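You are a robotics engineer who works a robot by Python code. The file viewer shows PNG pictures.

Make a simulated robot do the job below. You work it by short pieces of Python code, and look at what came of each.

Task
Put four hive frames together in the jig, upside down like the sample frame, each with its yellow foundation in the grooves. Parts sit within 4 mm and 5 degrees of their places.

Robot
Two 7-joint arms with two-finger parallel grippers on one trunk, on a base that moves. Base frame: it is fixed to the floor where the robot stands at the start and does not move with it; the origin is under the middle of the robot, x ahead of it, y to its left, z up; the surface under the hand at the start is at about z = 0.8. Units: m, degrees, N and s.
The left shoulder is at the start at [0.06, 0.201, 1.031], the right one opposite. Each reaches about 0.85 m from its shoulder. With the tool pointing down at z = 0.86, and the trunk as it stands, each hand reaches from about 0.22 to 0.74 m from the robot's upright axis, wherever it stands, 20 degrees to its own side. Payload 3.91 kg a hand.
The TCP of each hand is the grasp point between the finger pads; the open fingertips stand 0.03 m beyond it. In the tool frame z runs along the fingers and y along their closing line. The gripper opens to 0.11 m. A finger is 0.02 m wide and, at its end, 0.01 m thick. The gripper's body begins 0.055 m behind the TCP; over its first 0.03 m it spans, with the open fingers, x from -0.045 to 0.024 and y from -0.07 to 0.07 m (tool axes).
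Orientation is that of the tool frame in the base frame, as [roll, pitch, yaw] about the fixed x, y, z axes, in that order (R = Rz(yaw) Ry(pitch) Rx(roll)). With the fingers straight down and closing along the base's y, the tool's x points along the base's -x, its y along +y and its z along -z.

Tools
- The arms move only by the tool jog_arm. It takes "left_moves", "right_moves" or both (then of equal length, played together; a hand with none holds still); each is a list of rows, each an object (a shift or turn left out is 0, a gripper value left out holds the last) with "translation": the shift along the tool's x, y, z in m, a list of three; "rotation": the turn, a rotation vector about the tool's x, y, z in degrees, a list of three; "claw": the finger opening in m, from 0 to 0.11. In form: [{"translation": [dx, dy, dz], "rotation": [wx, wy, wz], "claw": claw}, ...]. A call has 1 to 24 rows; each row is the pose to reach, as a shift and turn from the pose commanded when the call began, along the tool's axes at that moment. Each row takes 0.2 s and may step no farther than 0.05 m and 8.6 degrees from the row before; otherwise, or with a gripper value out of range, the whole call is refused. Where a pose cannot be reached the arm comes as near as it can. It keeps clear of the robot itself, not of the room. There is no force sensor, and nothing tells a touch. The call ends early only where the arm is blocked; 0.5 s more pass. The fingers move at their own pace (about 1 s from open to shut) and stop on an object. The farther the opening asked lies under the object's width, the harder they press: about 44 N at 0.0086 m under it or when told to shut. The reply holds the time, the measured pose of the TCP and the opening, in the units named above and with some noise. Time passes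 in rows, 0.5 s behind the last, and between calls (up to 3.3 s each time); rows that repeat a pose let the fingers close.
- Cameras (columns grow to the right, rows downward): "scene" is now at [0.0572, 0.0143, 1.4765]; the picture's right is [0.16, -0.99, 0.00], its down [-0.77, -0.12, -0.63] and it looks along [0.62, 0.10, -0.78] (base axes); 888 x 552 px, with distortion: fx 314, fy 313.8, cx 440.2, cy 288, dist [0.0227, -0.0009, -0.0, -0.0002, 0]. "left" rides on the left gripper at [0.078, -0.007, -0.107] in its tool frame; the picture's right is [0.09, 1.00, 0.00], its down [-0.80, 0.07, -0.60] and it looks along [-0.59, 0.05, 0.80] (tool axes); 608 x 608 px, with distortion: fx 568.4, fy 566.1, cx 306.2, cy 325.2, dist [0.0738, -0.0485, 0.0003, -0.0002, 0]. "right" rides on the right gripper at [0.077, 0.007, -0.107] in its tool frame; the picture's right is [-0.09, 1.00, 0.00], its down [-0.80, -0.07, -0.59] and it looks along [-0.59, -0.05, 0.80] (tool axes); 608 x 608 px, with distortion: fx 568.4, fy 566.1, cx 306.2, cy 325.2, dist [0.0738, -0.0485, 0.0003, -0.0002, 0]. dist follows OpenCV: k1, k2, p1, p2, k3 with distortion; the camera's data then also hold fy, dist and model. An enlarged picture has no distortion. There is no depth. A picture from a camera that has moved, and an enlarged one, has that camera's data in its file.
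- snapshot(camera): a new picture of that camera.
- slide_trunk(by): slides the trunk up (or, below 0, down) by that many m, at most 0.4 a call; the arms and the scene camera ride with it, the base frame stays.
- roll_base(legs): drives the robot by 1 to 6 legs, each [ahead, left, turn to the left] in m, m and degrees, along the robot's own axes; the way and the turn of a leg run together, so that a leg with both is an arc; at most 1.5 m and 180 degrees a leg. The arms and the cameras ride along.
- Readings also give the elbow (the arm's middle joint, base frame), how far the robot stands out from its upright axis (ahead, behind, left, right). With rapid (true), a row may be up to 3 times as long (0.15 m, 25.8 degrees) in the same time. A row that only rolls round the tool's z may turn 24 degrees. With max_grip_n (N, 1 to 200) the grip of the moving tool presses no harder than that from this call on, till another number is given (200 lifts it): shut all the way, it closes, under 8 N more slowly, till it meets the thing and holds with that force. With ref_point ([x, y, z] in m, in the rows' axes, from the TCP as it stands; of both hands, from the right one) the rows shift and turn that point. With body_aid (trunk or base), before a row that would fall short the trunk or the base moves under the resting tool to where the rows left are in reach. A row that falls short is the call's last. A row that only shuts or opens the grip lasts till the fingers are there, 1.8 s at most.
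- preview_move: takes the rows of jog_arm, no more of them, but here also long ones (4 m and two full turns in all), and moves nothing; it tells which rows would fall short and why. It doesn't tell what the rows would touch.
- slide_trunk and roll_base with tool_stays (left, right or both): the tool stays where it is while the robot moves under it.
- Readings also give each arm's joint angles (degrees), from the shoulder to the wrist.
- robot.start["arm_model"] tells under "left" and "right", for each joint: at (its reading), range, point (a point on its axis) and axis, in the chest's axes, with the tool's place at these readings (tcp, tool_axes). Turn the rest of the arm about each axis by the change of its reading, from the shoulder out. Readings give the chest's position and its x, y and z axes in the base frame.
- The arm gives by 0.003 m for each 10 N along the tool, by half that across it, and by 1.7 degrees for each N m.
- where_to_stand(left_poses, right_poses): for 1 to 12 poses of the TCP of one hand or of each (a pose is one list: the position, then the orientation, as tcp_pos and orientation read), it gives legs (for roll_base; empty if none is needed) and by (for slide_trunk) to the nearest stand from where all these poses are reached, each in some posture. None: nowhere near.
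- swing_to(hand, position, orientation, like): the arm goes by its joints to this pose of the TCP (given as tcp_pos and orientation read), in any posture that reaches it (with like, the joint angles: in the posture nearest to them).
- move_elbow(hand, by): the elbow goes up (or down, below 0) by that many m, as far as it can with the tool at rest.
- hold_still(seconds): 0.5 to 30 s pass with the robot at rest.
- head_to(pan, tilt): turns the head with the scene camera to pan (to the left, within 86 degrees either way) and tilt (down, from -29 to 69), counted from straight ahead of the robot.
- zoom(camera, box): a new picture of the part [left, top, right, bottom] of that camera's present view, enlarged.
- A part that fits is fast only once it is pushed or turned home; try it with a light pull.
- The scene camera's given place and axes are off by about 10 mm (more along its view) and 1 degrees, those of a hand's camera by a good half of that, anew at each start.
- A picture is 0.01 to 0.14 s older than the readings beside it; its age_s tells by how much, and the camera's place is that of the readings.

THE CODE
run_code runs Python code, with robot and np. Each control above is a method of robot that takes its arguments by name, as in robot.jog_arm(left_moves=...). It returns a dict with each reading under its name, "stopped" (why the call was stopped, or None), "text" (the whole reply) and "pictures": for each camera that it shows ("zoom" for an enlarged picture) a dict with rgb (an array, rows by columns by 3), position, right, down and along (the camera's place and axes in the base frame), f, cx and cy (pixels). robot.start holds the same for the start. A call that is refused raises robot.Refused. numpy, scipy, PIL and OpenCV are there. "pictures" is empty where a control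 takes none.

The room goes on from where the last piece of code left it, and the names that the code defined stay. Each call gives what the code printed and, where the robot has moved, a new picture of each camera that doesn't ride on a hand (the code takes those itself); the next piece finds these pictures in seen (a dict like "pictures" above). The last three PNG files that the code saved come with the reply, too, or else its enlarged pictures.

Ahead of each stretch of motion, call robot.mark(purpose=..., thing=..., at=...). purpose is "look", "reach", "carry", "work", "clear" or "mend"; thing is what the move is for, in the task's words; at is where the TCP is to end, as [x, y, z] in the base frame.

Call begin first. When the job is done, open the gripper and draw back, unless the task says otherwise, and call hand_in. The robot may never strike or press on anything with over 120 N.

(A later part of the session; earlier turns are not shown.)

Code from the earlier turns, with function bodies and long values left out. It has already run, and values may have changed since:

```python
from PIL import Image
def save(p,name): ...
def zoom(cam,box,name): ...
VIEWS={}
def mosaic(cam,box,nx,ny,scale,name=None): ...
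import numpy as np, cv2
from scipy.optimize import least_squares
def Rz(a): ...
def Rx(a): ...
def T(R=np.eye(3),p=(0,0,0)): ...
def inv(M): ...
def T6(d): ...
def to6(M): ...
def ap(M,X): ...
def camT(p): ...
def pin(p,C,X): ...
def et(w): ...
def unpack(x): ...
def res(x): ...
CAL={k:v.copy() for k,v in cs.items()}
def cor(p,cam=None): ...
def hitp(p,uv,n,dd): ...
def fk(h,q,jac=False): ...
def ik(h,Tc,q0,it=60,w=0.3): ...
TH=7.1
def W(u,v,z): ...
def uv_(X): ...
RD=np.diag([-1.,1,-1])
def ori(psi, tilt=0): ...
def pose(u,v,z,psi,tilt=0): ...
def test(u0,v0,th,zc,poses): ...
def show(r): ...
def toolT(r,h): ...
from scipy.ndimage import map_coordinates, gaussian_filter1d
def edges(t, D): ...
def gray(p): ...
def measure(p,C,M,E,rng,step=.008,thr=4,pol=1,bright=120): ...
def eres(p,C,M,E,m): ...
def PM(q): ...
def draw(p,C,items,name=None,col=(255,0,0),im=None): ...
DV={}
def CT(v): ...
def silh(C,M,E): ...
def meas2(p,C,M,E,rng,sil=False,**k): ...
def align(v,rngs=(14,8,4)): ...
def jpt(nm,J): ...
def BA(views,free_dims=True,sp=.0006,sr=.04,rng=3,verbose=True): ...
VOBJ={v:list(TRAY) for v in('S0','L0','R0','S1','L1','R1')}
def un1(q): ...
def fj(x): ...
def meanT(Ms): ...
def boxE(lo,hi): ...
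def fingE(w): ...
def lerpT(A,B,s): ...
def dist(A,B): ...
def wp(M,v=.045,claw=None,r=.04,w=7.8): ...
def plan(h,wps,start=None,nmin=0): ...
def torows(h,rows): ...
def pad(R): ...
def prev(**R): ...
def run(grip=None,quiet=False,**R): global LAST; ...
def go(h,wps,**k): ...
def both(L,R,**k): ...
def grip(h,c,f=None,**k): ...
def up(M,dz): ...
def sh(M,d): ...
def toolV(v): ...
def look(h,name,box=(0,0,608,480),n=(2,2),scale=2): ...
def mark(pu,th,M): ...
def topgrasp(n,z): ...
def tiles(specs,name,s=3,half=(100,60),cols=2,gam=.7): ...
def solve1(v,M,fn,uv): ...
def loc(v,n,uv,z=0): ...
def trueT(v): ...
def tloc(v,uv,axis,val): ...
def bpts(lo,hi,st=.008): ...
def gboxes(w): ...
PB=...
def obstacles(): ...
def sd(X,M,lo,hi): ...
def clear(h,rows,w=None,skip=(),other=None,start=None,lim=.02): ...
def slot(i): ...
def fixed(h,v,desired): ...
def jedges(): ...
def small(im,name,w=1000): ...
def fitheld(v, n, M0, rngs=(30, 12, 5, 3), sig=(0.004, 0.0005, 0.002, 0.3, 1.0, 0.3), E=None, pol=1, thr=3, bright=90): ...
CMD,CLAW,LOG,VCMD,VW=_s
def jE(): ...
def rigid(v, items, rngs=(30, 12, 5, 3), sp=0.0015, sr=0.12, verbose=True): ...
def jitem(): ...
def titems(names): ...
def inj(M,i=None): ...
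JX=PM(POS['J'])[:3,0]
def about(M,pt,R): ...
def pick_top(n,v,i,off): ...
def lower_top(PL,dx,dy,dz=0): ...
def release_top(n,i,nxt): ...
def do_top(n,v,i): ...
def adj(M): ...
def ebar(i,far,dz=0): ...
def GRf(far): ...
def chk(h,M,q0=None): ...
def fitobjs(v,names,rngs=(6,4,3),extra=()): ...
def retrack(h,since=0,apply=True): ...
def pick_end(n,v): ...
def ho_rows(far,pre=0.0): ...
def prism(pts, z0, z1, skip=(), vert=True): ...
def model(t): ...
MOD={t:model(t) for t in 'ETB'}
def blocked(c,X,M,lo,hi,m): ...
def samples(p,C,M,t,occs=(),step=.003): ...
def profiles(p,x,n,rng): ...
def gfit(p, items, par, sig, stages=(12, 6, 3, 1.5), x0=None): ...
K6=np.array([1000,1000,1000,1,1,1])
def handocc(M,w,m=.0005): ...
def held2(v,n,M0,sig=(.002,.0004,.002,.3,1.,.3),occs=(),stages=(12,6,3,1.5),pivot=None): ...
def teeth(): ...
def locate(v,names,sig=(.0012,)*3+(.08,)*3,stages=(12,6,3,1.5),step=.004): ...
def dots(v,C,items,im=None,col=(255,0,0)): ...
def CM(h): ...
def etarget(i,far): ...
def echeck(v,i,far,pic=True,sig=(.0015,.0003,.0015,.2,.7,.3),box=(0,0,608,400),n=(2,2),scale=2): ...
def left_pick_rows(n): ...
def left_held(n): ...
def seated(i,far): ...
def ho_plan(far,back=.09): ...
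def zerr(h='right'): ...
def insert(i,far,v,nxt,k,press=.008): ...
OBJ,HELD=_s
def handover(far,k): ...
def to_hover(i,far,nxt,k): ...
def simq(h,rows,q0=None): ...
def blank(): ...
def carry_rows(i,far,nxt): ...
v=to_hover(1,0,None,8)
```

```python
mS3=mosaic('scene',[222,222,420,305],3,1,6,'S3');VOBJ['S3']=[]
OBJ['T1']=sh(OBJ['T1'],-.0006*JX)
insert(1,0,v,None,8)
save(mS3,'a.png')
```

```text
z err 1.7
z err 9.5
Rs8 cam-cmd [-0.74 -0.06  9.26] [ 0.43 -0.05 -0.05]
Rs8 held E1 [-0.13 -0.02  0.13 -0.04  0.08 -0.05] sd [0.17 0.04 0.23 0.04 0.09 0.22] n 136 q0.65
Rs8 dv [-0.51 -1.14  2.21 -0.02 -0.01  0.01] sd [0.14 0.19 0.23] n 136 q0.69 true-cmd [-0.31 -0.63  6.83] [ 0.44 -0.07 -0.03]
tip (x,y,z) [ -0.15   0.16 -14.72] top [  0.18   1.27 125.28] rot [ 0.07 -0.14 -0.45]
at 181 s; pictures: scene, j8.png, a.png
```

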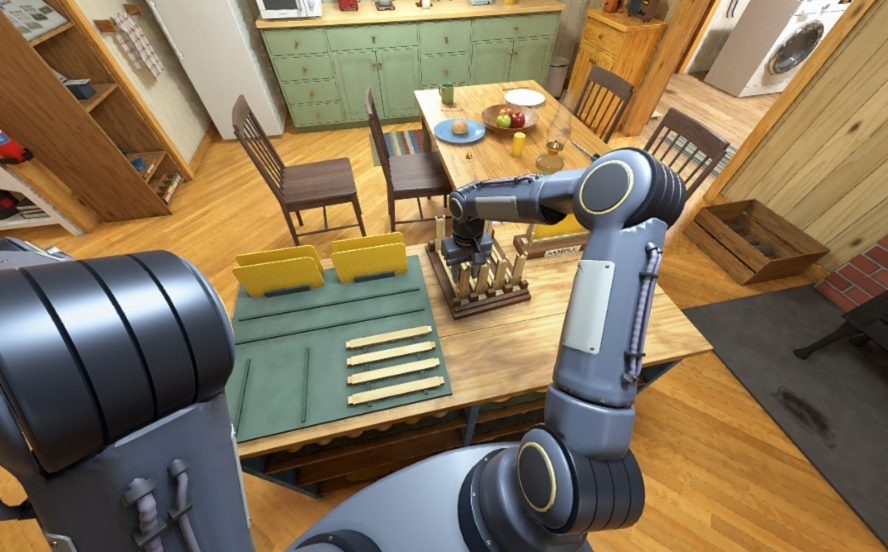

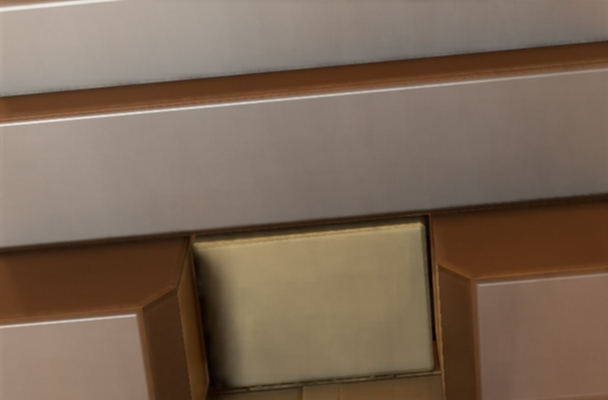

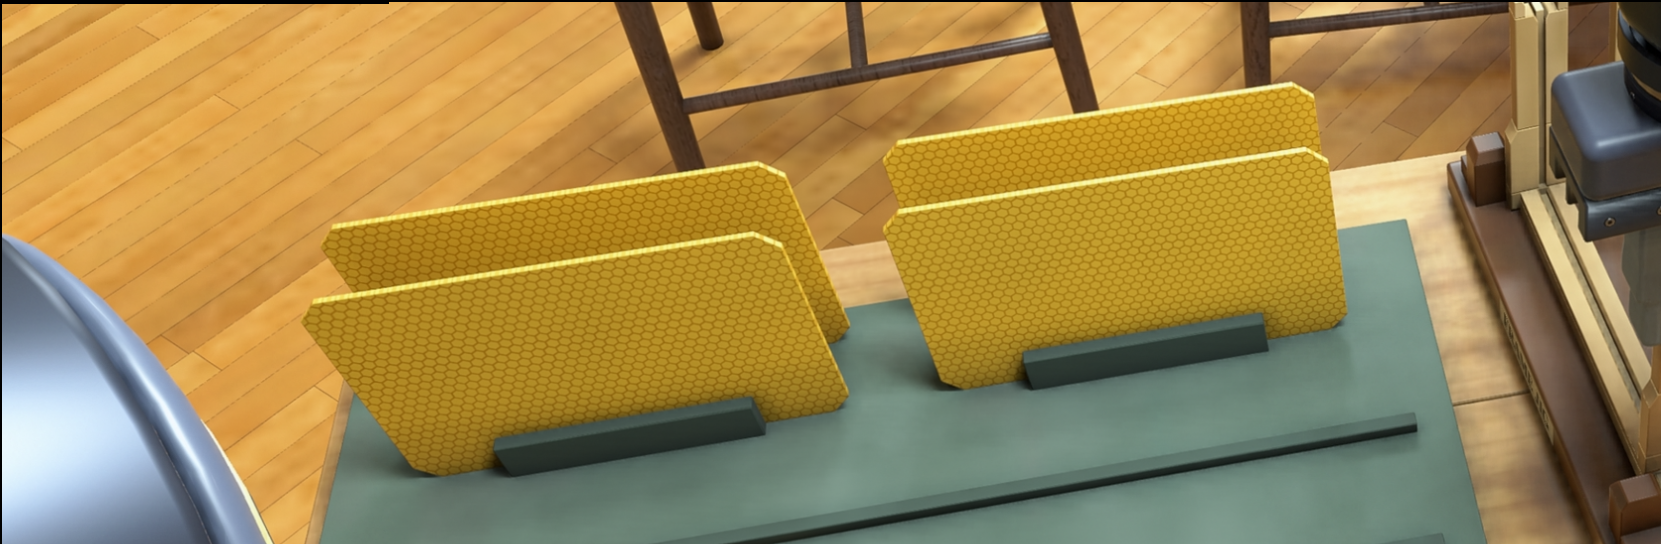

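```python
DV['S3']=DV['S1'];DV['S0c']=DV['S0']
VIEWS['S0c']['cam']='scene'
FO=[]
def af(v,n,**k):
    for kk,q in k.items(): FO.append((v,n,kk,np.array(q,float)))
af('S3','F1',tl=(898,215),tr=(1304,154),ul=(884,229),ur=(1328,163),ll=(943,381),bl=(962,390),lr=(1348,317),br=(1335,328))
af('S3','F2',tl=(898,147),tr=(1291,87),ul=(884,160),ur=(1315,96))
af('S3','F3',tl=(313,304),tr=(752,239),ul=(302,321),ur=(781,248),ll=(415,468),bl=(438,476),lr=(846,399),br=(837,410))
af('S3','F4',tl=(331,231),tr=(757,167),ul=(321,246),ur=(785,176),lr=(848,328),br=(840,339))
af('S0c','F1',tl=(967,135),tr=(1373,141),ul=(950,150),ur=(1389,157),ll=(961,315),bl=(975,330),lr=(1365,323),br=(1350,337))
af('S0c','F2',tl=(974,74),tr=(1366,80))
af('L0','F3',lr=(734,1258),br=(765,1234),ll=(1414,1240),bl=(1378,1220));af('L0','F1',ll=(586,1262),bl=(562,1239));af('R0','F1',lr=(1232,1270),br=(1254,1243))
def fpt(k,L,H,c): s=1 if k[1]=='l' else -1;return {'t':(s*(L-c),.0015,0),'u':(s*L,.0015,-c),'l':(s*L,.0015,-H+c),'b':(s*(L-c),.0015,-H)}[k[0]]
def FM(x,i): return T(Rz(TH+90),W(x[4+3*i],x[5+3*i],x[3]))@T(Rx(x[6+3*i]))@T(p=[0,0,x[1]])
def ff(x): return np.r_[np.concatenate([pin(VIEWS[v],CT(v),ap(FM(x,int(n[1])-1),fpt(k,*x[:3])))-q for v,n,k,q in FO]),x[6::3]/1.]
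s=least_squares(ff,[.104,.125,.008,.811]+[.778,0,0,.83,0,0,.778,.25,0,.83,.25,0],x_scale='jac');print(np.std(s.fun),s.x[:4],s.x[4:].reshape(4,3))
for i in range(4): OBJ[f'F{i+1}']=FM(s.x,i)
FL,FH,FC=s.x[:3]
# groove depth of the end bars (hand-over picture) and of the top bars
Mx=inv(trueT('Rh1'))
```

```text
1.551519849690725 [0.1024 0.1213 0.0086 0.8124] [[ 0.7758  0.0027  0.5349]
 [ 0.8257  0.0028 -0.608 ]
 [ 0.7753  0.2533  0.5869]
 [ 0.8235  0.2533  0.0803]]
at 181 s; pictures: none, as the robot has not moved
```

```python
ph3=[('F4','right',pose(.8235,.2533,.944,90)),('F4+','right',pose(.8235,.2533,.985,90)),('F2','right',pose(.826,.003,.944,90)),('J4','right',pose(.743,-.379,.961,5)),('J4+','right',pose(.743,-.379,1.105,5)),('J1+','right',pose(.73,-.223,1.105,5))]
for th in (55,60,65):
    for v0 in (.02,.04): test(.058,v0,th,1.145,ph3)
P=CMD['right'];Q=pose(.63,-.30,1.10,5);mark('clear','end bar 8',Q)
rows=plan('right',[wp(up(P,.085),v=.035,r=.025),wp(Q,claw=.02)]);print(clear('right',rows));run(right=rows)
r=robot.slide_trunk(by=.054);LAST=r;show(r)
for h in CMD: CMD[h]=up(CMD[h],.054)
p=look('right','RK',n=(3,3),scale=3);locate('RK',['T1','T2','T3','T4'])
im=dots('RK',CT('RK'),[(OBJ[k],'E') for k in OBJ if k[0]=='E'],col=(0,100,255));small(im[:1300,200:1700],'a.png',1300)
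```

```text
(0.02, 55, 1.145) F4:18/33 F4+:16/29 F2:57/53 J4:50/46 J4+:40/28 J1+:71/43
(0.04, 55, 1.145) F4:26/37 F4+:25/33 F2:57/53 J4:45/44 J4+:34/25 J1+:68/42
(0.02, 60, 1.145) F4:29/39 F4+:28/35 F2:59/55 J4:48/44 J4+:37/26 J1+:70/43
(0.04, 60, 1.145) F4:35/42 F4+:34/37 F2:60/55 J4:42/41 J4+:30/23 J1+:68/41
(0.02, 65, 1.145) F4:36/42 F4+:35/38 F2:61/56 J4:44/40 J4+:32/23 J1+:69/41
(0.04, 65, 1.145) F4:41/45 F4+:40/41 F2:61/56 J4:38/36 J4+:24/14 J1+:66/40
{'hand-E1': (3.9, 1), 'hand-E2': (5.9, 1)}
right t 182.2 uvz [ 0.6304 -0.2998  1.1023] err [0.4 0.2 2.3] [-0.3  0.2 -0.3] w 0.0201 [17.8, 29.1, 16.5, 69.4, -28.1, 82.3, 4.9]
{'stopped': None, 'time_s': 183.5, 'left_tcp_pos': [0.3769, 0.378, 1.1355], 'left_orientation': [-179.9, 0.1, 176.9], 'left_width': 0.0497, 'left_joint angles': [-52.8, 44.2, -93.1, 98.1, -150.3, -72.4, 117.8], 'left_elbow': [0.2209, 0.1237, 1.4372], 'right_tcp_pos': [0.6622, -0.2196, 1.1549], 'right_orientation': [180.0, -0.3, -167.8], 'right_width': 0.0201, 'right_joint angles': [18.7, 29.3, 18.2, 69.5, -29.1, 82.5, 5.6], 'right_elbow': [0.3657, -0.3127, 1.4057], 'trunk travel left (down, up)': [-0.589, 0.001], 'robot x, y, heading': [0.0595, -0.0381, 16.6], 'stands out': [0.574, 0.287, 0.369, 0.422], 'chest position': [0.0592, -0.0384, 1.1449], 'chest axes': [[0.958, 0.2868, -0.0021], [-0.2868, 0.958, 0.0006], [0.0021, 0.0001, 1.0]], 'head pan, tilt': [-22.1, 50.9]}
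RK cam-cmd [-0.41 -1.28  2.77] [ 0.08  0.25 -0.07]
RK dv [ 0.64 -1.71  3.48  0.01  0.   -0.  ] sd [0.59 0.59 0.37] n 183 q0.89 true-cmd [ 0.24 -0.65 -1.07] [ 0.08  0.27 -0.07]
at 183 s; pictures: scene, a.png
```

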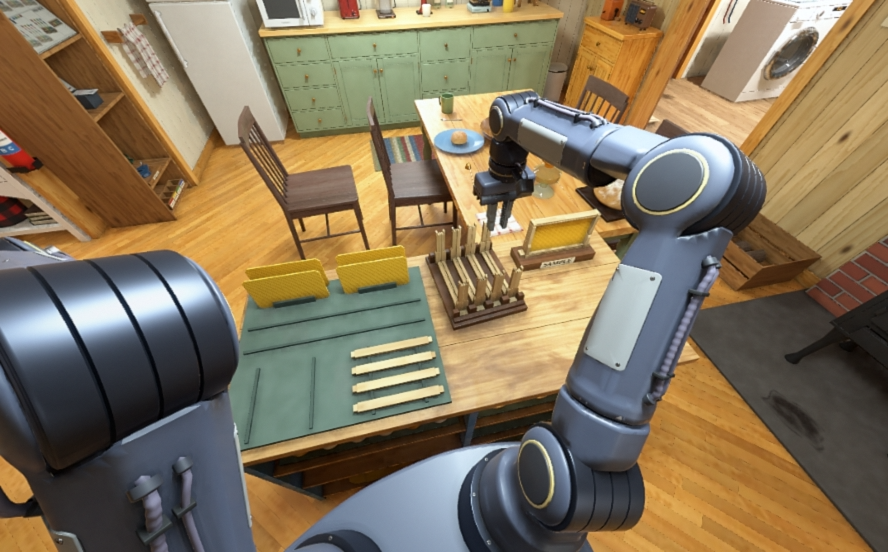

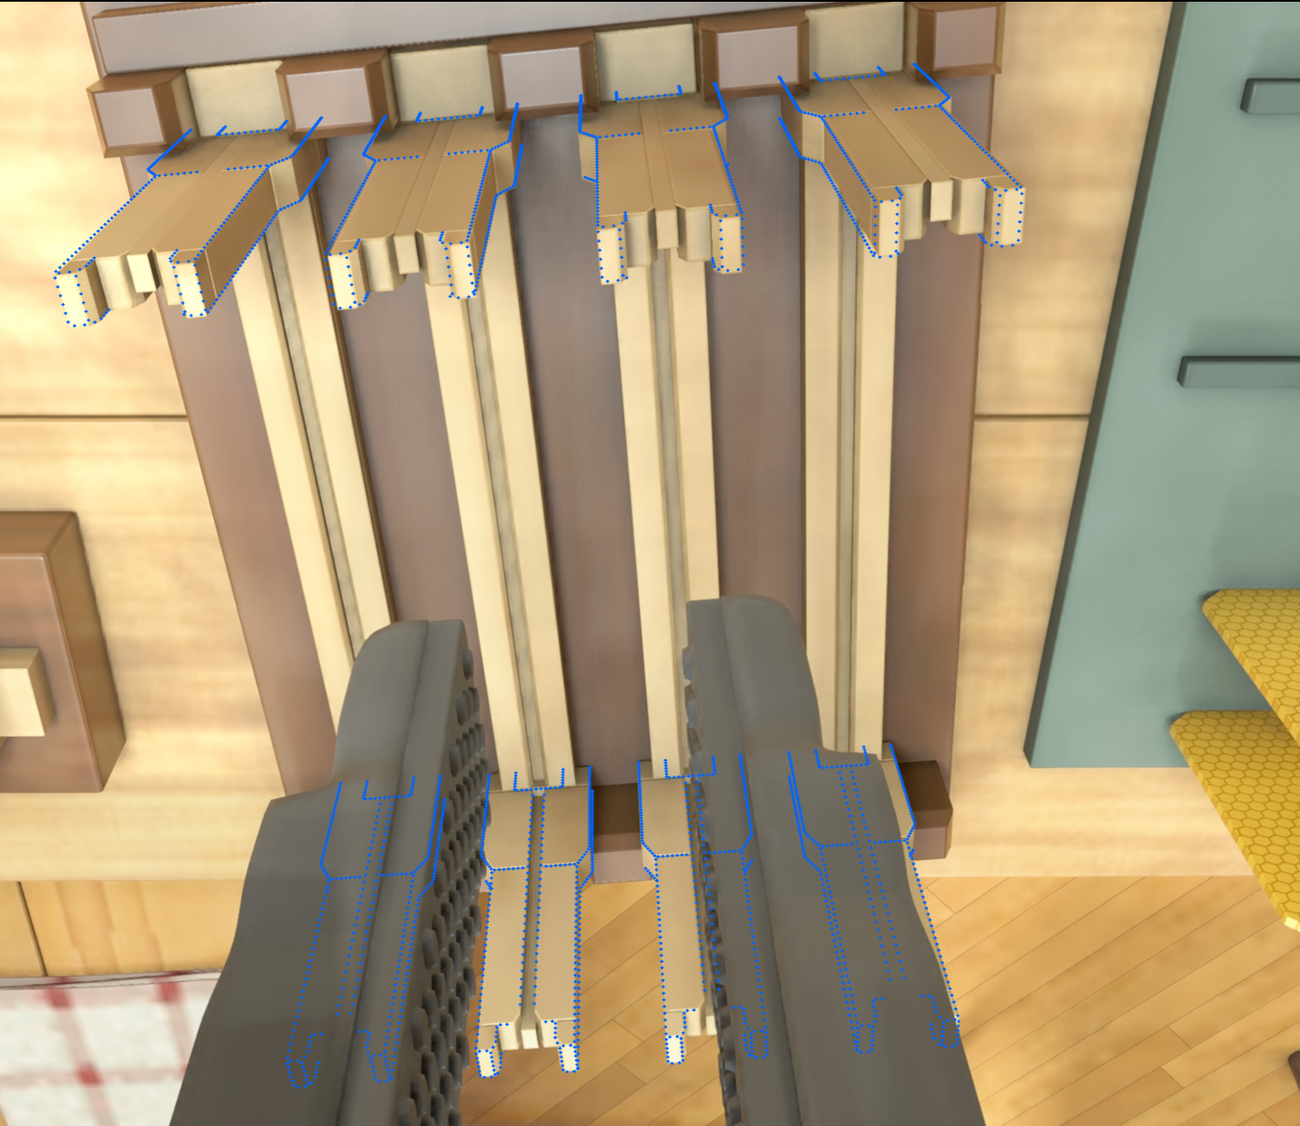

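```python
FR={1:['T1','E5','E1'],2:['T2','E6','E2'],3:['T3','E7','E3'],4:['T4','E8','E4']}
for i in FR: OBJ[FR[i][1]]=etarget(i,1);OBJ[FR[i][2]]=etarget(i,0)
mS4=mosaic('scene',[415,210,535,335],2,2,6,'S4');DV['S4']=np.zeros(6)
def fitframes(views,frames=(1,2,3,4),sigf=(.0007,.0007,.2),stages=(8,4,2,1.5),sigc=(.0017,)*3+(.08,)*3):
    nv=len(views);sig=list(sigc)*nv+list(sigf)*len(frames);P_=[];its=[]
    F=lambda x,j,i:OBJ[f'T{i}']@T(Rz(x[6*nv+3*j+2]),[x[6*nv+3*j],x[6*nv+3*j+1],0])@inv(OBJ[f'T{i}'])
    x=np.r_[np.concatenate([DV.get(v,np.zeros(6)) for v in views]),np.zeros(3*len(frames))];sig=np.array(sig);data=[]
    for a,v in enumerate(views):
        p=VIEWS[v];h=p['cam'];C=CT(v);oc=teeth();its=[]
        if h!='scene':
            oc+=handocc(trueT(v),VW[v],.002)
            if VHELD.get(v): oc+=[(trueT(v)@VHELD[v][1],lo,hi,.002) for lo,hi in PB[VHELD[v][0][0]]]
        for j,i in enumerate(frames):
            for n in FR[i]:
                if n[0]=='F': continue
                P0,nr=samples(p,C,OBJ[n],n[0],oc+[(M,lo,hi,.001) for k,M in OBJ.items() if k!=n for lo,hi in PB[k[0]]],.004)
                its.append((P0,nr,lambda x,X=ap(OBJ[n],P0),a=a,j=j,i=i,p=p,h=h:pin(p,camT(p)@T6(x[6*a:6*a+6])@T6(CAL[h]),ap(F(x,j,i),X))))
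        nrm=np.concatenate([t[1] for t in its]);Fx=lambda x,its=its:np.concatenate([t[2](x) for t in its]);px=Fx(x);ts,g=profiles(p,px,nrm,20)
        pk=(g[:,1:-1]>=g[:,:-2])&(g[:,1:-1]>g[:,2:])&(g[:,1:-1]>.012);wt=np.where(pk,np.minimum(g[:,1:-1]/.08,1),0);den=g[:,:-2]-2*g[:,1:-1]+g[:,2:];tt=ts[1:-1]+.25*(g[:,:-2]-g[:,2:])/np.minimum(den,-1e-9)*pk
        J=np.stack([((Fx(x+np.eye(len(x))[k]*sig[k]*.01)-px)*nrm).sum(1)/.01 for k in range(len(x))],1);data.append((J,tt,wt))
    J,tt,wt=[np.concatenate([d[k] for d in data]) for k in range(3)];z=np.zeros(len(x))
    for s in stages:
        for it in range(8):
            r=tt-(J@z)[:,None];w=wt*np.exp(-r*r/2/s/s);W_=w.sum(1)+1e-9;m=(w*tt).sum(1)/W_;c=W_/(W_+.15)/(s*s)/3
            A=(J*c[:,None]).T@J+np.eye(len(z));z=np.linalg.solve(A,J.T@(c*m)-x/sig)
    x=x+z*sig;print('q',w.max(1).mean().round(2))
    for a,v in enumerate(views): DV[v]=x[6*a:6*a+6];print(v,np.round(DV[v]*K6,2))
    for j,i in enumerate(frames):
        X=F(x,j,i)
        for n in FR[i]: OBJ[n]=X@OBJ[n]
        print(i,np.round(x[6*nv+3*j:6*nv+3*j+3]*[1000,1000,1],2),inj(OBJ[f'T{i}'],i))
VHELD={}
fitframes(['RK','S4'],sigc=(.002,)*3+(.12,)*3)
im=dots('S4',CT('S4'),[(OBJ[k],k[0]) for k in OBJ if k[0] in 'ET'],col=(0,100,255));Image.fromarray(im).save('a.png')
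PB['F']=[((-FL,-.0015,-FH),(FL,.0015,0))]
```

```text
q 0.89
RK [ 0.02 -1.9   2.55 -0.06  0.08  0.04]
S4 [ 0.11  0.17  1.01 -0.03  0.01 -0.02]
1 [-0.37  0.31 -0.16] [-0.81 -0.36 14.    0.    0.   -0.14]
2 [ 0.23 -0.34  0.04] [-0.19 -0.79 14.    0.    0.    0.09]
3 [ 0.02  0.18 -0.05] [ 0.21 -0.19 14.    0.    0.   -0.05]
4 [ 0.06 -0.13  0.05] [-0.82 -0.38 14.    0.    0.    0.04]
at 183 s; pictures: a.png
```

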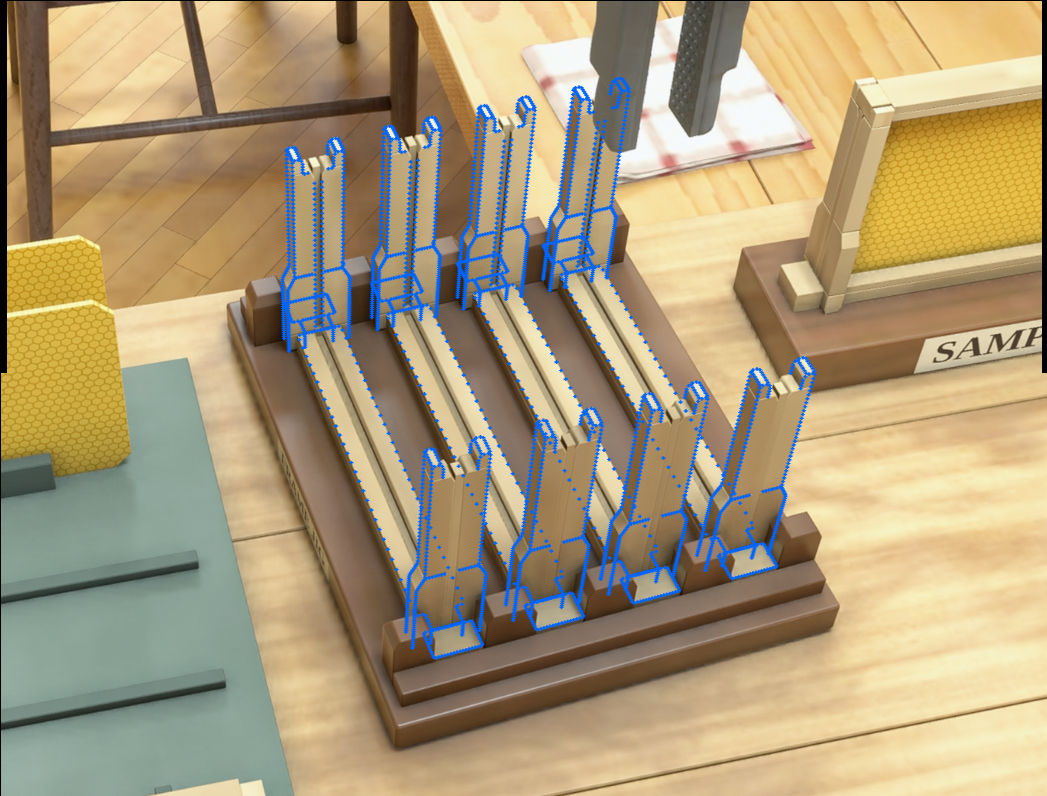

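```python
def roll_to(u0,v0,th):
    global LAST
    x,y,hd=LAST['robot x, y, heading'];d=Rz(-hd)[:2,:2]@(W(u0,v0,0)[:2]-[x,y]);dt=TH+th-hd;a=np.radians(dt)
    Vm=np.array([[np.sin(a),-(1-np.cos(a))],[1-np.cos(a),np.sin(a)]])/a;way=np.linalg.solve(Vm,d);print(way,dt)
    LAST=robot.roll_base(legs=[[float(way[0]),float(way[1]),float(dt)]]);x2,y2,h2=LAST['robot x, y, heading']
    X=T(Rz(h2),[x2,y2,0])@inv(T(Rz(hd),[x,y,0]))
    for h in CMD: CMD[h]=X@CMD[h];print(h,np.round(to6(inv(CMD[h])@toolT(LAST,h))*K6,2),uv_(CMD[h][:3,3]))
    print(LAST['stopped'],LAST['robot x, y, heading'],uv_(np.array([x2,y2,0])))
robot.mark(purpose='reach',thing='foundation 1',at=[0.77,0.10,0.944])
roll_to(.058,.028,60)
LAST=robot.head_to(pan=-70,tilt=50);LOG0=len(LOG);OLDV=set(VCMD);blank()
```

```text
[0.0462 0.0599] 50.49999999999999
left [-5.91 -1.82 -2.8   0.1  -0.2   0.2 ] [-0.003   0.5476  1.134 ]
right [-3.08 -0.52 -2.9   0.    0.3  -0.  ] [0.6167 0.3089 1.154 ]
None [0.0502, 0.0333, 67.1] [0.0539 0.0268 0.    ]
at 188 s; pictures: scene, a.png
```

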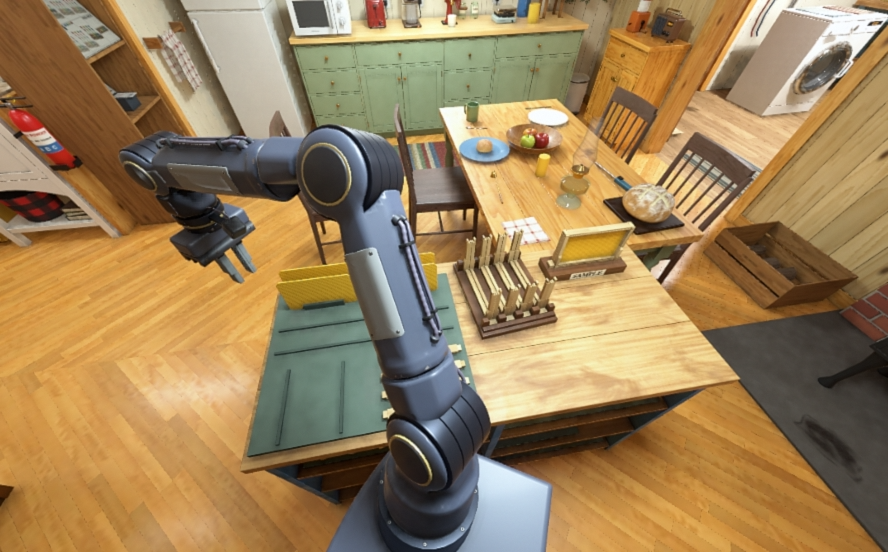

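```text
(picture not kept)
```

```python
def fmodel():
    L,H,c=FL,FH,FC;pts=[(-L+c,-H),(L-c,-H),(L,-H+c),(L,-c),(L-c,0),(-L+c,0),(-L,-c),(-L,-H+c)];E,N=prism(pts,-.0015,.0015,vert=False);R=Rx(90)
    return np.array(E,float)@R.T,np.array(N,float)@R.T,[((-L+c,-.0015,-H),(L-c,.0015,0)),((-L,-.0015,-H+c),(L,.0015,-c))]
MOD['F']=fmodel()
p=look('right','RB0',n=(1,1),scale=1);Ma=meanT([toolV('RB0'),toolT(LAST,'right')]);CMD['right']=sh(Ma,[0,0,-.001]);CMD['left']=toolT(LAST,'left');del VCMD['RB0']
mS5=mosaic('scene',[440,215,570,345],2,2,6,'S5');DV['S5']=np.zeros(6)
def locscene(v,names,sig=(.003,)*3+(.2,)*3,occ=()):
    p=VIEWS[v];C=CT(v);its=[]
    for n in names:
        P0,nr=samples(p,C,OBJ[n],n[0],teeth()+list(occ)+[(M,lo,hi,.001) for k,M in OBJ.items() if k!=n for lo,hi in PB[k[0]]],.004);X=ap(OBJ[n],P0)
        its.append((P0,nr,lambda x,X=X:pin(p,camT(p)@T6(x)@T6(CAL['scene']),X)))
    x,sd_,k,q=gfit(p,its,None,sig,x0=DV.get(v));DV[v]=x;print(v,np.round(x*K6,2),k,round(q,2))
locscene('S5',[k for k in OBJ if k[0] in 'ET'])
GF=T(RD,[0,0,.010])
def fgrasp(n): return T(ori(90),OBJ[n][:3,3]+[0,0,.010])
H=up(fgrasp('F3'),.065);mark('reach','foundation 1',fgrasp('F3'))
rows=plan('right',[wp(up(H,.04),r=.04),wp(H,v=.03)]);print(clear('right',rows),prev(right=rows));run(right=rows)
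p=look('right','RF3',n=(2,2),scale=2);DV['RF3']=np.zeros(6)
im=dots('RF3',CT('RF3'),[(OBJ[k],'F') for k in('F3','F4')],col=(255,0,0));Image.fromarray(im).save('a.png')
```

```text
RB0 cam-cmd [3.83 1.29 1.41] [ 0.03  0.22 -0.08]
S5 [ 0.02  0.79  1.62  0.    0.01 -0.02] 1354 0.95
{} every row is in reach
right t 189.7 uvz [0.7772 0.2536 1.0091] err [0.7 0.2 0.3] [-0.2 -0.1  0.3] w 0.0201 [36.4, 49.5, 18.7, 50.7, -33.4, 74.6, -47.6]
RF3 cam-cmd [0.81 0.96 2.2 ] [-0.11 -0.14  0.21]
at 190 s; pictures: scene, a.png
```

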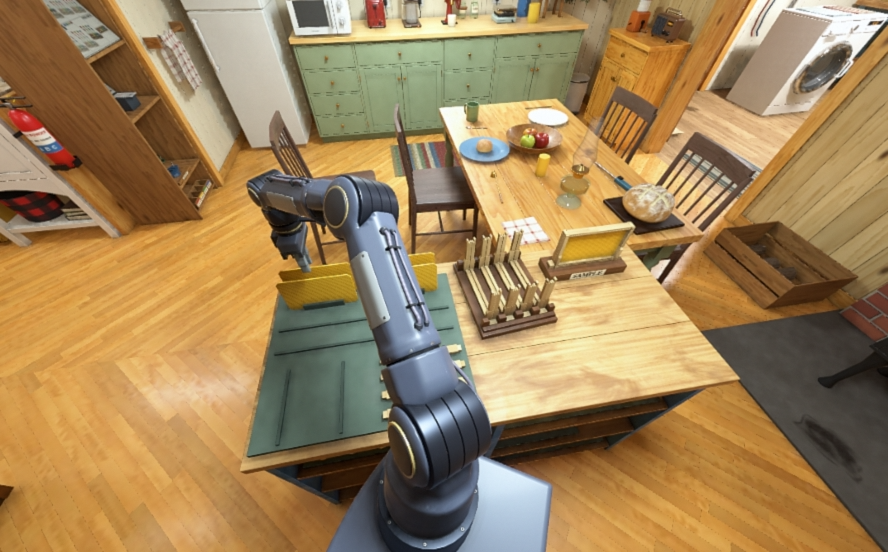

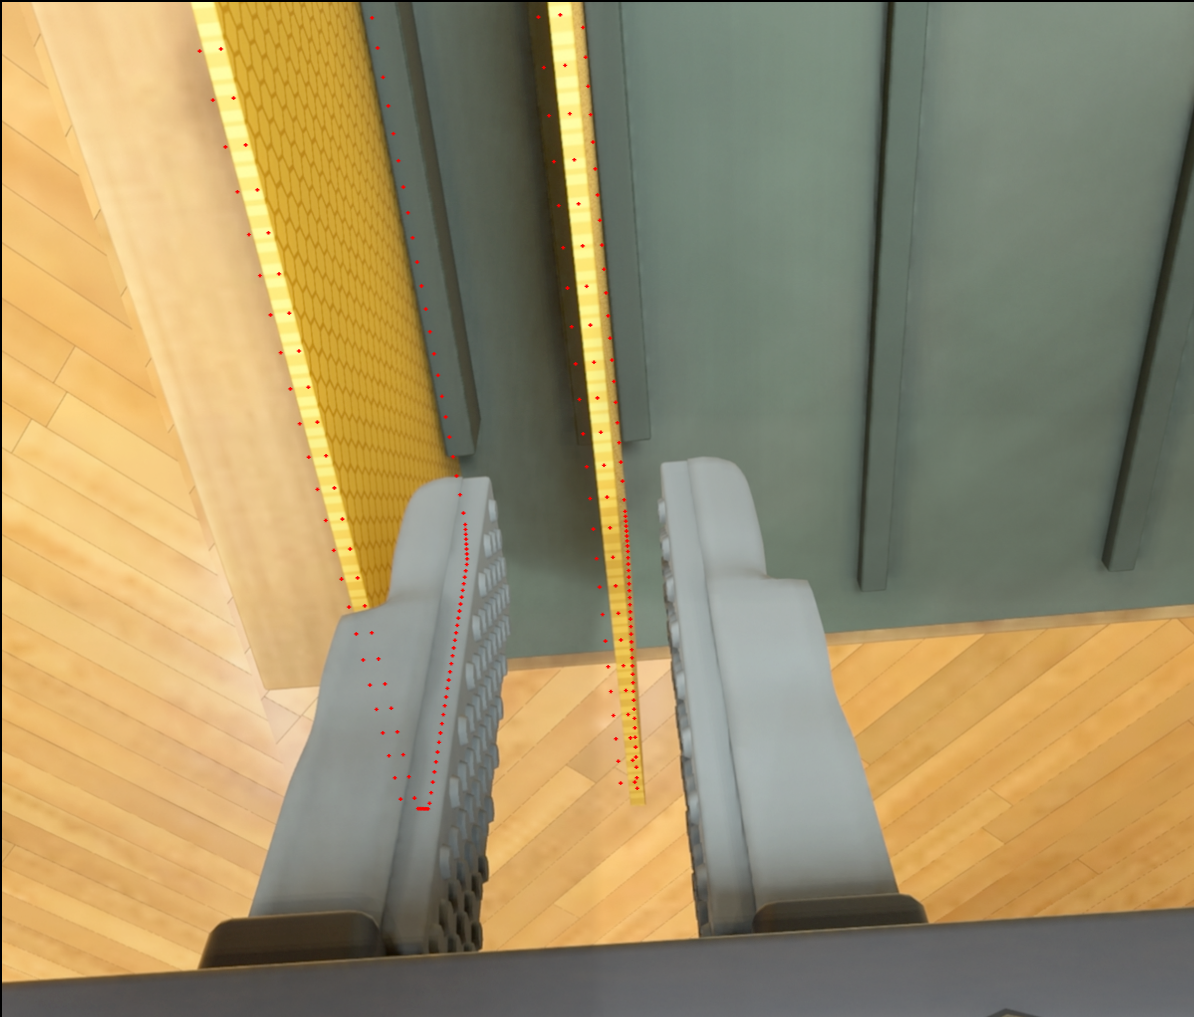

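```python
def yellow(p):
    h=cv2.cvtColor(p['rgb'],cv2.COLOR_RGB2HSV).astype(np.float32);r=p['rgb'].astype(np.float32)
    return (r[...,1]-r[...,2])*(r[...,1]>.74*r[...,0])
def sheet_in_tool(v,n):
    p=VIEWS[v];DV[v]=np.zeros(6);M0=inv(trueT(v))@OBJ[n];C=CM('right');g=p['rgb'][...,1].astype(np.float32)
    # bright top edge: centre line across
    out=[]
    for s in np.linspace(-.035,.03,14):
        ys=np.arange(-.007,.007,.00005);x=pin(p,C,ap(M0,np.c_[ys*0+s,ys,ys*0]));
        if x[:,1].min()<5: continue
        pr=gaussian_filter1d(np.mean([map_coordinates(g,[x[:,1]+k,x[:,0]],order=1) for k in range(-6,7,2)],0),2);gr=np.gradient(pr)
        sc=[(gr[i]-gr[i+w],i,w) for w in range(44,66) for i in range(len(ys)-w)];_,i,w=max(sc);out.append((s,ys[i]+w*.000025,w*.00005))
    o=np.array(out);k=np.polyfit(o[:,0],o[:,1],1);M=M0@T(Rz(np.degrees(k[0])),[0,k[1],0])
    ss=np.arange(.07,.125,.0001);x=pin(p,C,ap(M,np.c_[ss,ss*0,ss*0]));Y=yellow(p);pr=np.mean([map_coordinates(Y,[x[:,1],x[:,0]+k],order=1) for k in(-2,0,2)],0)
    i=np.argmin(np.gradient(gaussian_filter1d(pr,4)));c=ap(inv(M),C[:3,3])
    nom=max(FL-FC,c[0]+(FL-c[0])*c[2]/(c[2]+FC));dx=ss[i]-nom
    print('side %.2f yaw %.2f thick %.2f res %.2f  along %.2f'%(k[1]*1000,np.degrees(k[0]),np.median(o[:,2])*1000,np.std(o[:,1]-np.polyval(k,o[:,0]))*1000,dx*1000),np.round(x[i]))
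    return M,dx
M,dx=sheet_in_tool('RF3','F3');print(to6(M)*K6);blank()
```

```text
side 1.56 yaw 0.02 thick 3.10 res 0.01  along 3.37 [637. 805.]
[   1.1544    2.2211   77.1868   -0.3731 -179.8567    0.7521]
at 190 s; pictures: a.png
```

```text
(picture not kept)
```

```python
def ftarget(i): return OBJ[f'T{i}']@T(p=[0,0,FH-.004])
def pick_sheet(n,M,i,k):
    Gc=CMD['right']@T(Rz(-0.0),[0,M[1,3],.065]);Gc=T(ori(90),Gc[:3,3])
    go('right',[wp(up(Gc,.035),v=.03,r=.01),wp(Gc,v=.02)],quiet=True);grip('right',0.0,f=20)
    assert .0003<LAST['right_width']<.005,LAST['right_width']
    Mh=inv(GF);HELD['right']=(n,Mh);PL=ftarget(i)@GF;H=up(PL,.137);del OBJ[n]
    ug,vg,_=uv_(Gc[:3,3])
    wps=[wp(up(Gc,.035),v=.02,r=.01),wp(up(Gc,.075),r=.03),wp(pose(min(ug,.76)-.02,vg-.05,1.125,72),r=.06),wp(up(H,.025),r=.025),wp(H,v=.015)]
    rows=plan('right',wps);c=clear('right',rows,w=.003,lim=.025);print(len(rows),c);t=prev(right=rows);assert 'every row' in t,t
    return rows,PL
rows,PL=pick_sheet('F3',M,4,1);blank()
```

```text
right t 193.4 uvz [0.776  0.2528 0.946 ] err [ 1.7 -0.5  2.2] [-0.1  0.  -0.1] w 0.0022 [38.4, 54.5, 18.9, 53.0, -35.6, 67.7, -46.6]
21 {'F3-mat': (-0.2, 1), 'F3-E8': (7.0, 21), 'F3-E4': (7.0, 21), 'F3-table': (18.3, 1)}
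at 193 s; pictures: scene, a.png
```

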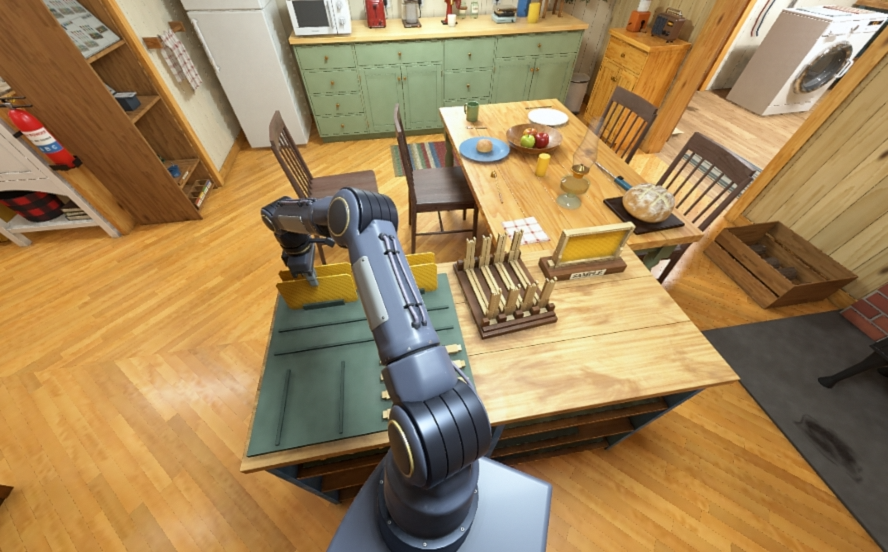

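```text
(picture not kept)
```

```python
mark('carry','foundation 1',PL);run(right=rows)
def fcheck(v,i):
    look('right',v);VHELD[v]=HELD['right'];locate(v,[k for k in OBJ if k[0] in'ET'])
    S=inv(OBJ[f'T{i}'])@trueT(v)@HELD['right'][1];print('bottom corners',np.round(ap(S,[[-FL,0,-FH],[FL,0,-FH]])*1000,2).tolist(),'rot',np.round(to6(S)[3:],2))
    im=dots(v,CT(v),[(OBJ[k],k[0]) for k in OBJ if k[0] in 'E'],col=(0,100,255));im=dots(v,CT(v),[(trueT(v)@HELD['right'][1],'F')],im=im);Image.fromarray(im[:800,200:1100]).save('a.png')
fcheck('Rf1',4)
z=zoom('scene',[470,170,600,320],'b.png')
```

```text
right t 198.2 uvz [ 0.7423 -0.3774  1.1   ] err [0.7 2.1 1.5] [ 0.2 -0.1 -0.1] w 0.0019 [97.4, 38.0, -1.0, 35.5, 3.3, 86.4, -42.9]
Rf1 cam-cmd [0.54 2.07 0.95] [ 0.15 -0.05 -0.16]
Rf1 dv [-1.93 -0.53  0.82 -0.   -0.02 -0.05] sd [0.26 0.37 0.27] n 627 q0.86 true-cmd [ 0.61  0.09 -0.01] [ 0.19 -0.05 -0.19]
bottom corners [[-101.65, -0.75, 132.9], [103.12, -0.07, 133.08]] rot [-0.19 -0.05  0.19]
at 198 s; pictures: scene, a.png, b.png
```

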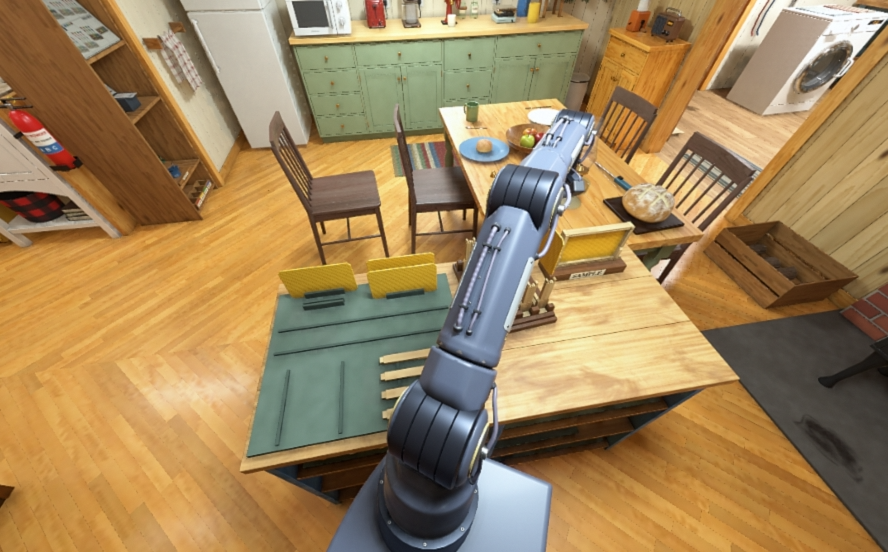

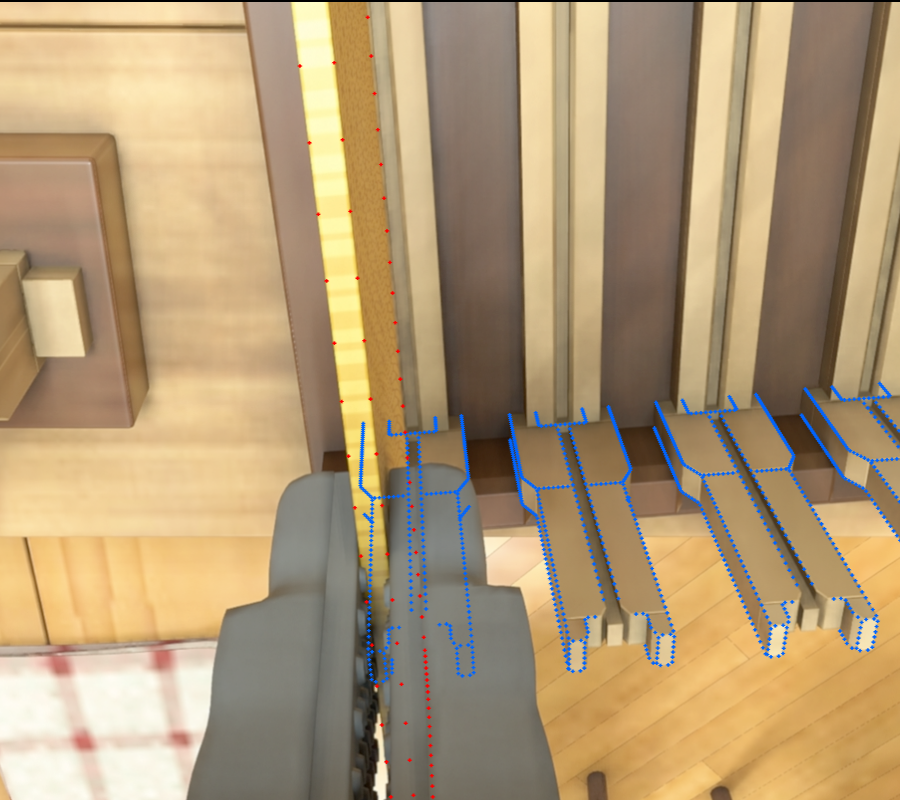

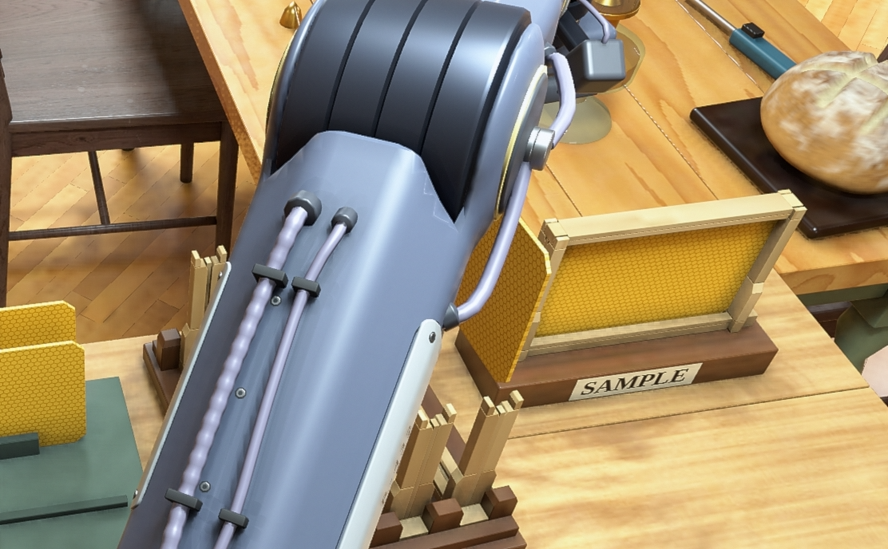

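```python
mS6=mosaic('scene',[505,225,585,320],1,2,6,'S6');DV['S6']=DV['S5'].copy();locscene('S6',['E4','E3'],sig=(.002,)*3+(.1,)*3)
S=trueT('Rf1')@HELD['right'][1]
im=dots('S6',CT('S6'),[(OBJ[k],'E') for k in('E4','E3')],col=(0,100,255));im=dots('S6',CT('S6'),[(S,'F')],im=im);Image.fromarray(cv2.resize(im[:,150:650],None,fx=2,fy=2,interpolation=cv2.INTER_CUBIC)).save('a.png')
```

```text
S6 [-0.21  0.43  0.23 -0.02 -0.   -0.01] 206 0.92
at 198 s; pictures: a.png
```

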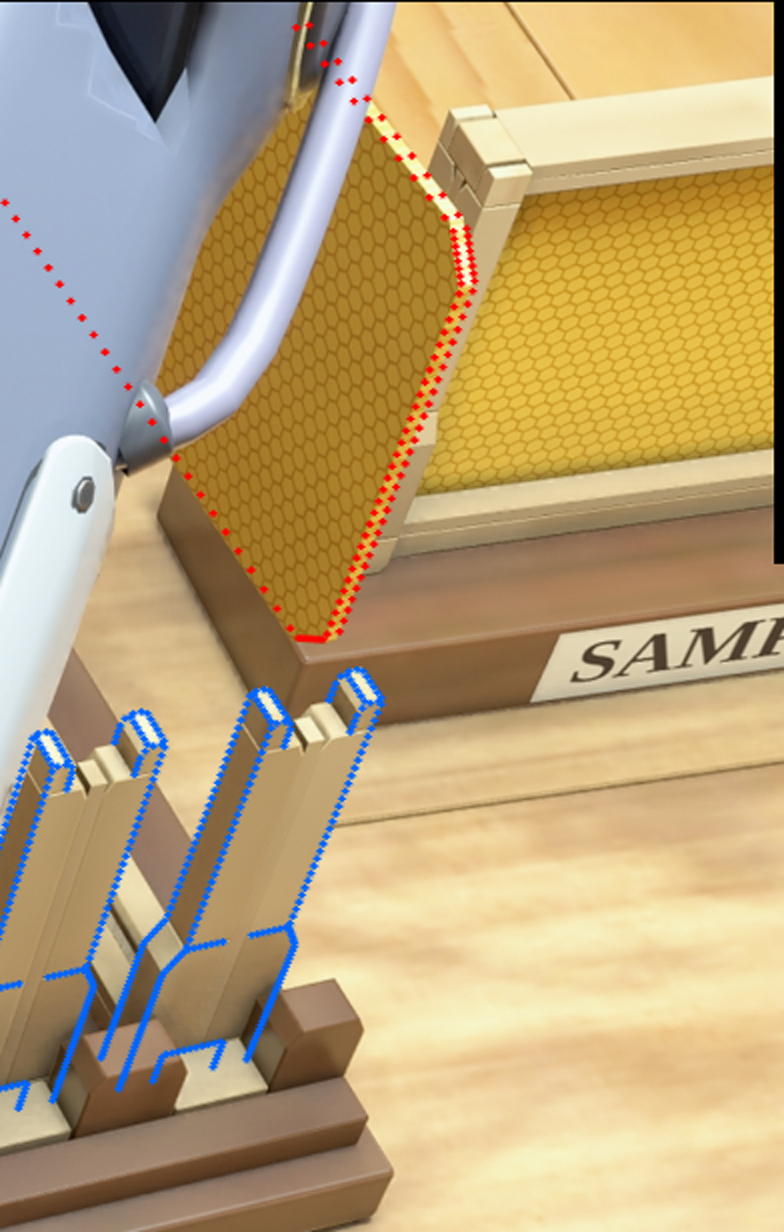

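```python
PL=fixed('right','Rf1',ftarget(4)@inv(HELD['right'][1]));mark('work','foundation 1',PL)
run(right=[(up(PL,z),None) for z in(.133,.126,.118,.110,.100)])
assert abs(zerr())<.004
p=look('right','Rf1b',n=(1,1),scale=1.5);DV['Rf1b']=np.zeros(6)
im=dots('Rf1b',CM('right'),[(HELD['right'][1],'F')]);Image.fromarray(im[:600,200:800]).save('a.png')
z=zoom('scene',[515,235,585,320],'b.png')
```

```text
right t 199.5 uvz [ 0.7422 -0.3765  1.0637] err [1.3 2.7 2.2] [ 0.2 -0.1 -0.1] w 0.0019 [97.2, 39.2, -1.1, 39.9, 3.5, 81.1, -42.8]
Rf1b cam-cmd [0.45 2.69 2.51] [ 0.13 -0.03 -0.07]
at 200 s; pictures: scene, a.png, b.png
```

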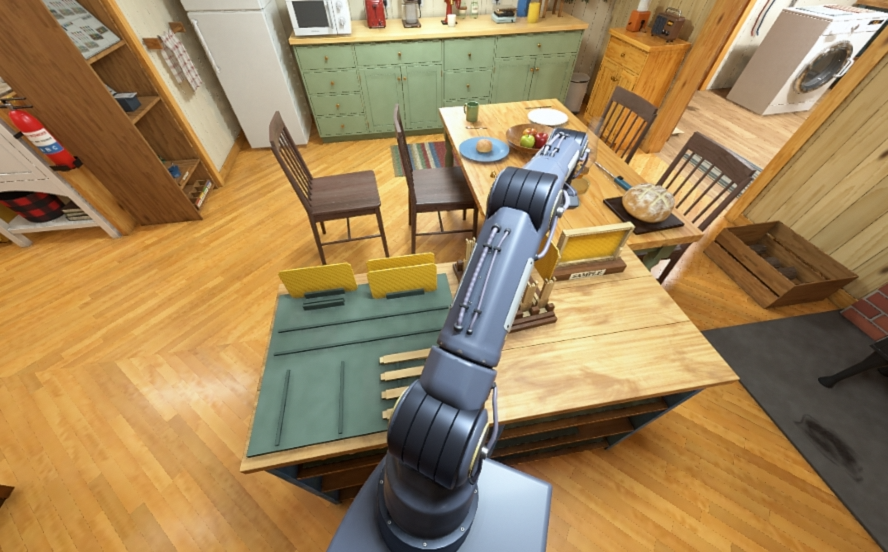

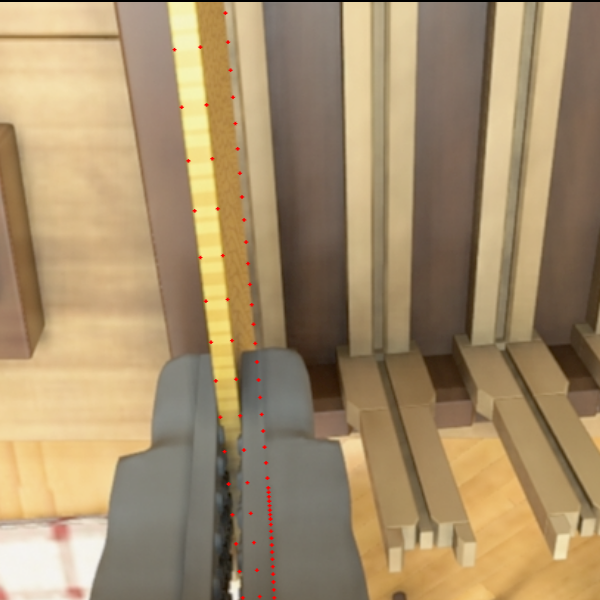

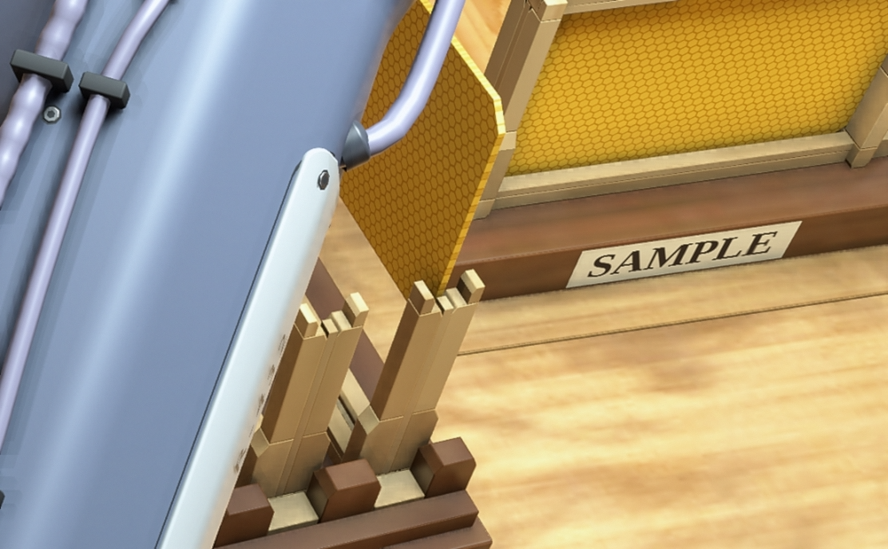

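```python
run(right=[(up(PL,z),None) for z in(.088,.07,.05,.032,.018,.008,.001,-.004)])
def fseat(v,i):
    look('right',v);VHELD[v]=HELD['right'];locate(v,[k for k in OBJ if k[0] in'ET'])
    S=inv(OBJ[f'T{i}'])@trueT(v)@HELD['right'][1];print('bottom corners',np.round(ap(S,[[-FL,0,-FH],[FL,0,-FH]])*1000,2).tolist(),'rot',np.round(to6(S)[3:],2))
    im=dots(v,CT(v),[(trueT(v)@HELD['right'][1],'F')]);Image.fromarray(im[:800,300:900]).save('a.png')
fseat('Rf1c',4)
z=zoom('scene',[515,255,565,310],'b.png')
```

```text
right t 201.7 uvz [ 0.7411 -0.3791  0.9645] err [0.2 0.1 7. ] [ 0.4 -0.3 -0.1] w 0.0019 [96.6, 45.8, -1.4, 45.8, 3.9, 68.3, -43.2]
Rf1c cam-cmd [1.14 0.44 7.15] [ 0.29 -0.19 -0.05]
Rf1c dv [-0.58 -1.79  1.87  0.02 -0.01  0.  ] sd [0.25 0.37 0.31] n 257 q0.89 true-cmd [ 0.78 -0.16  4.56] [ 0.29 -0.17 -0.05]
bottom corners [[-102.1, 0.23, -3.64], [102.68, -0.28, -3.22]] rot [-0.1  -0.12 -0.14]
at 202 s; pictures: scene, a.png, b.png
```

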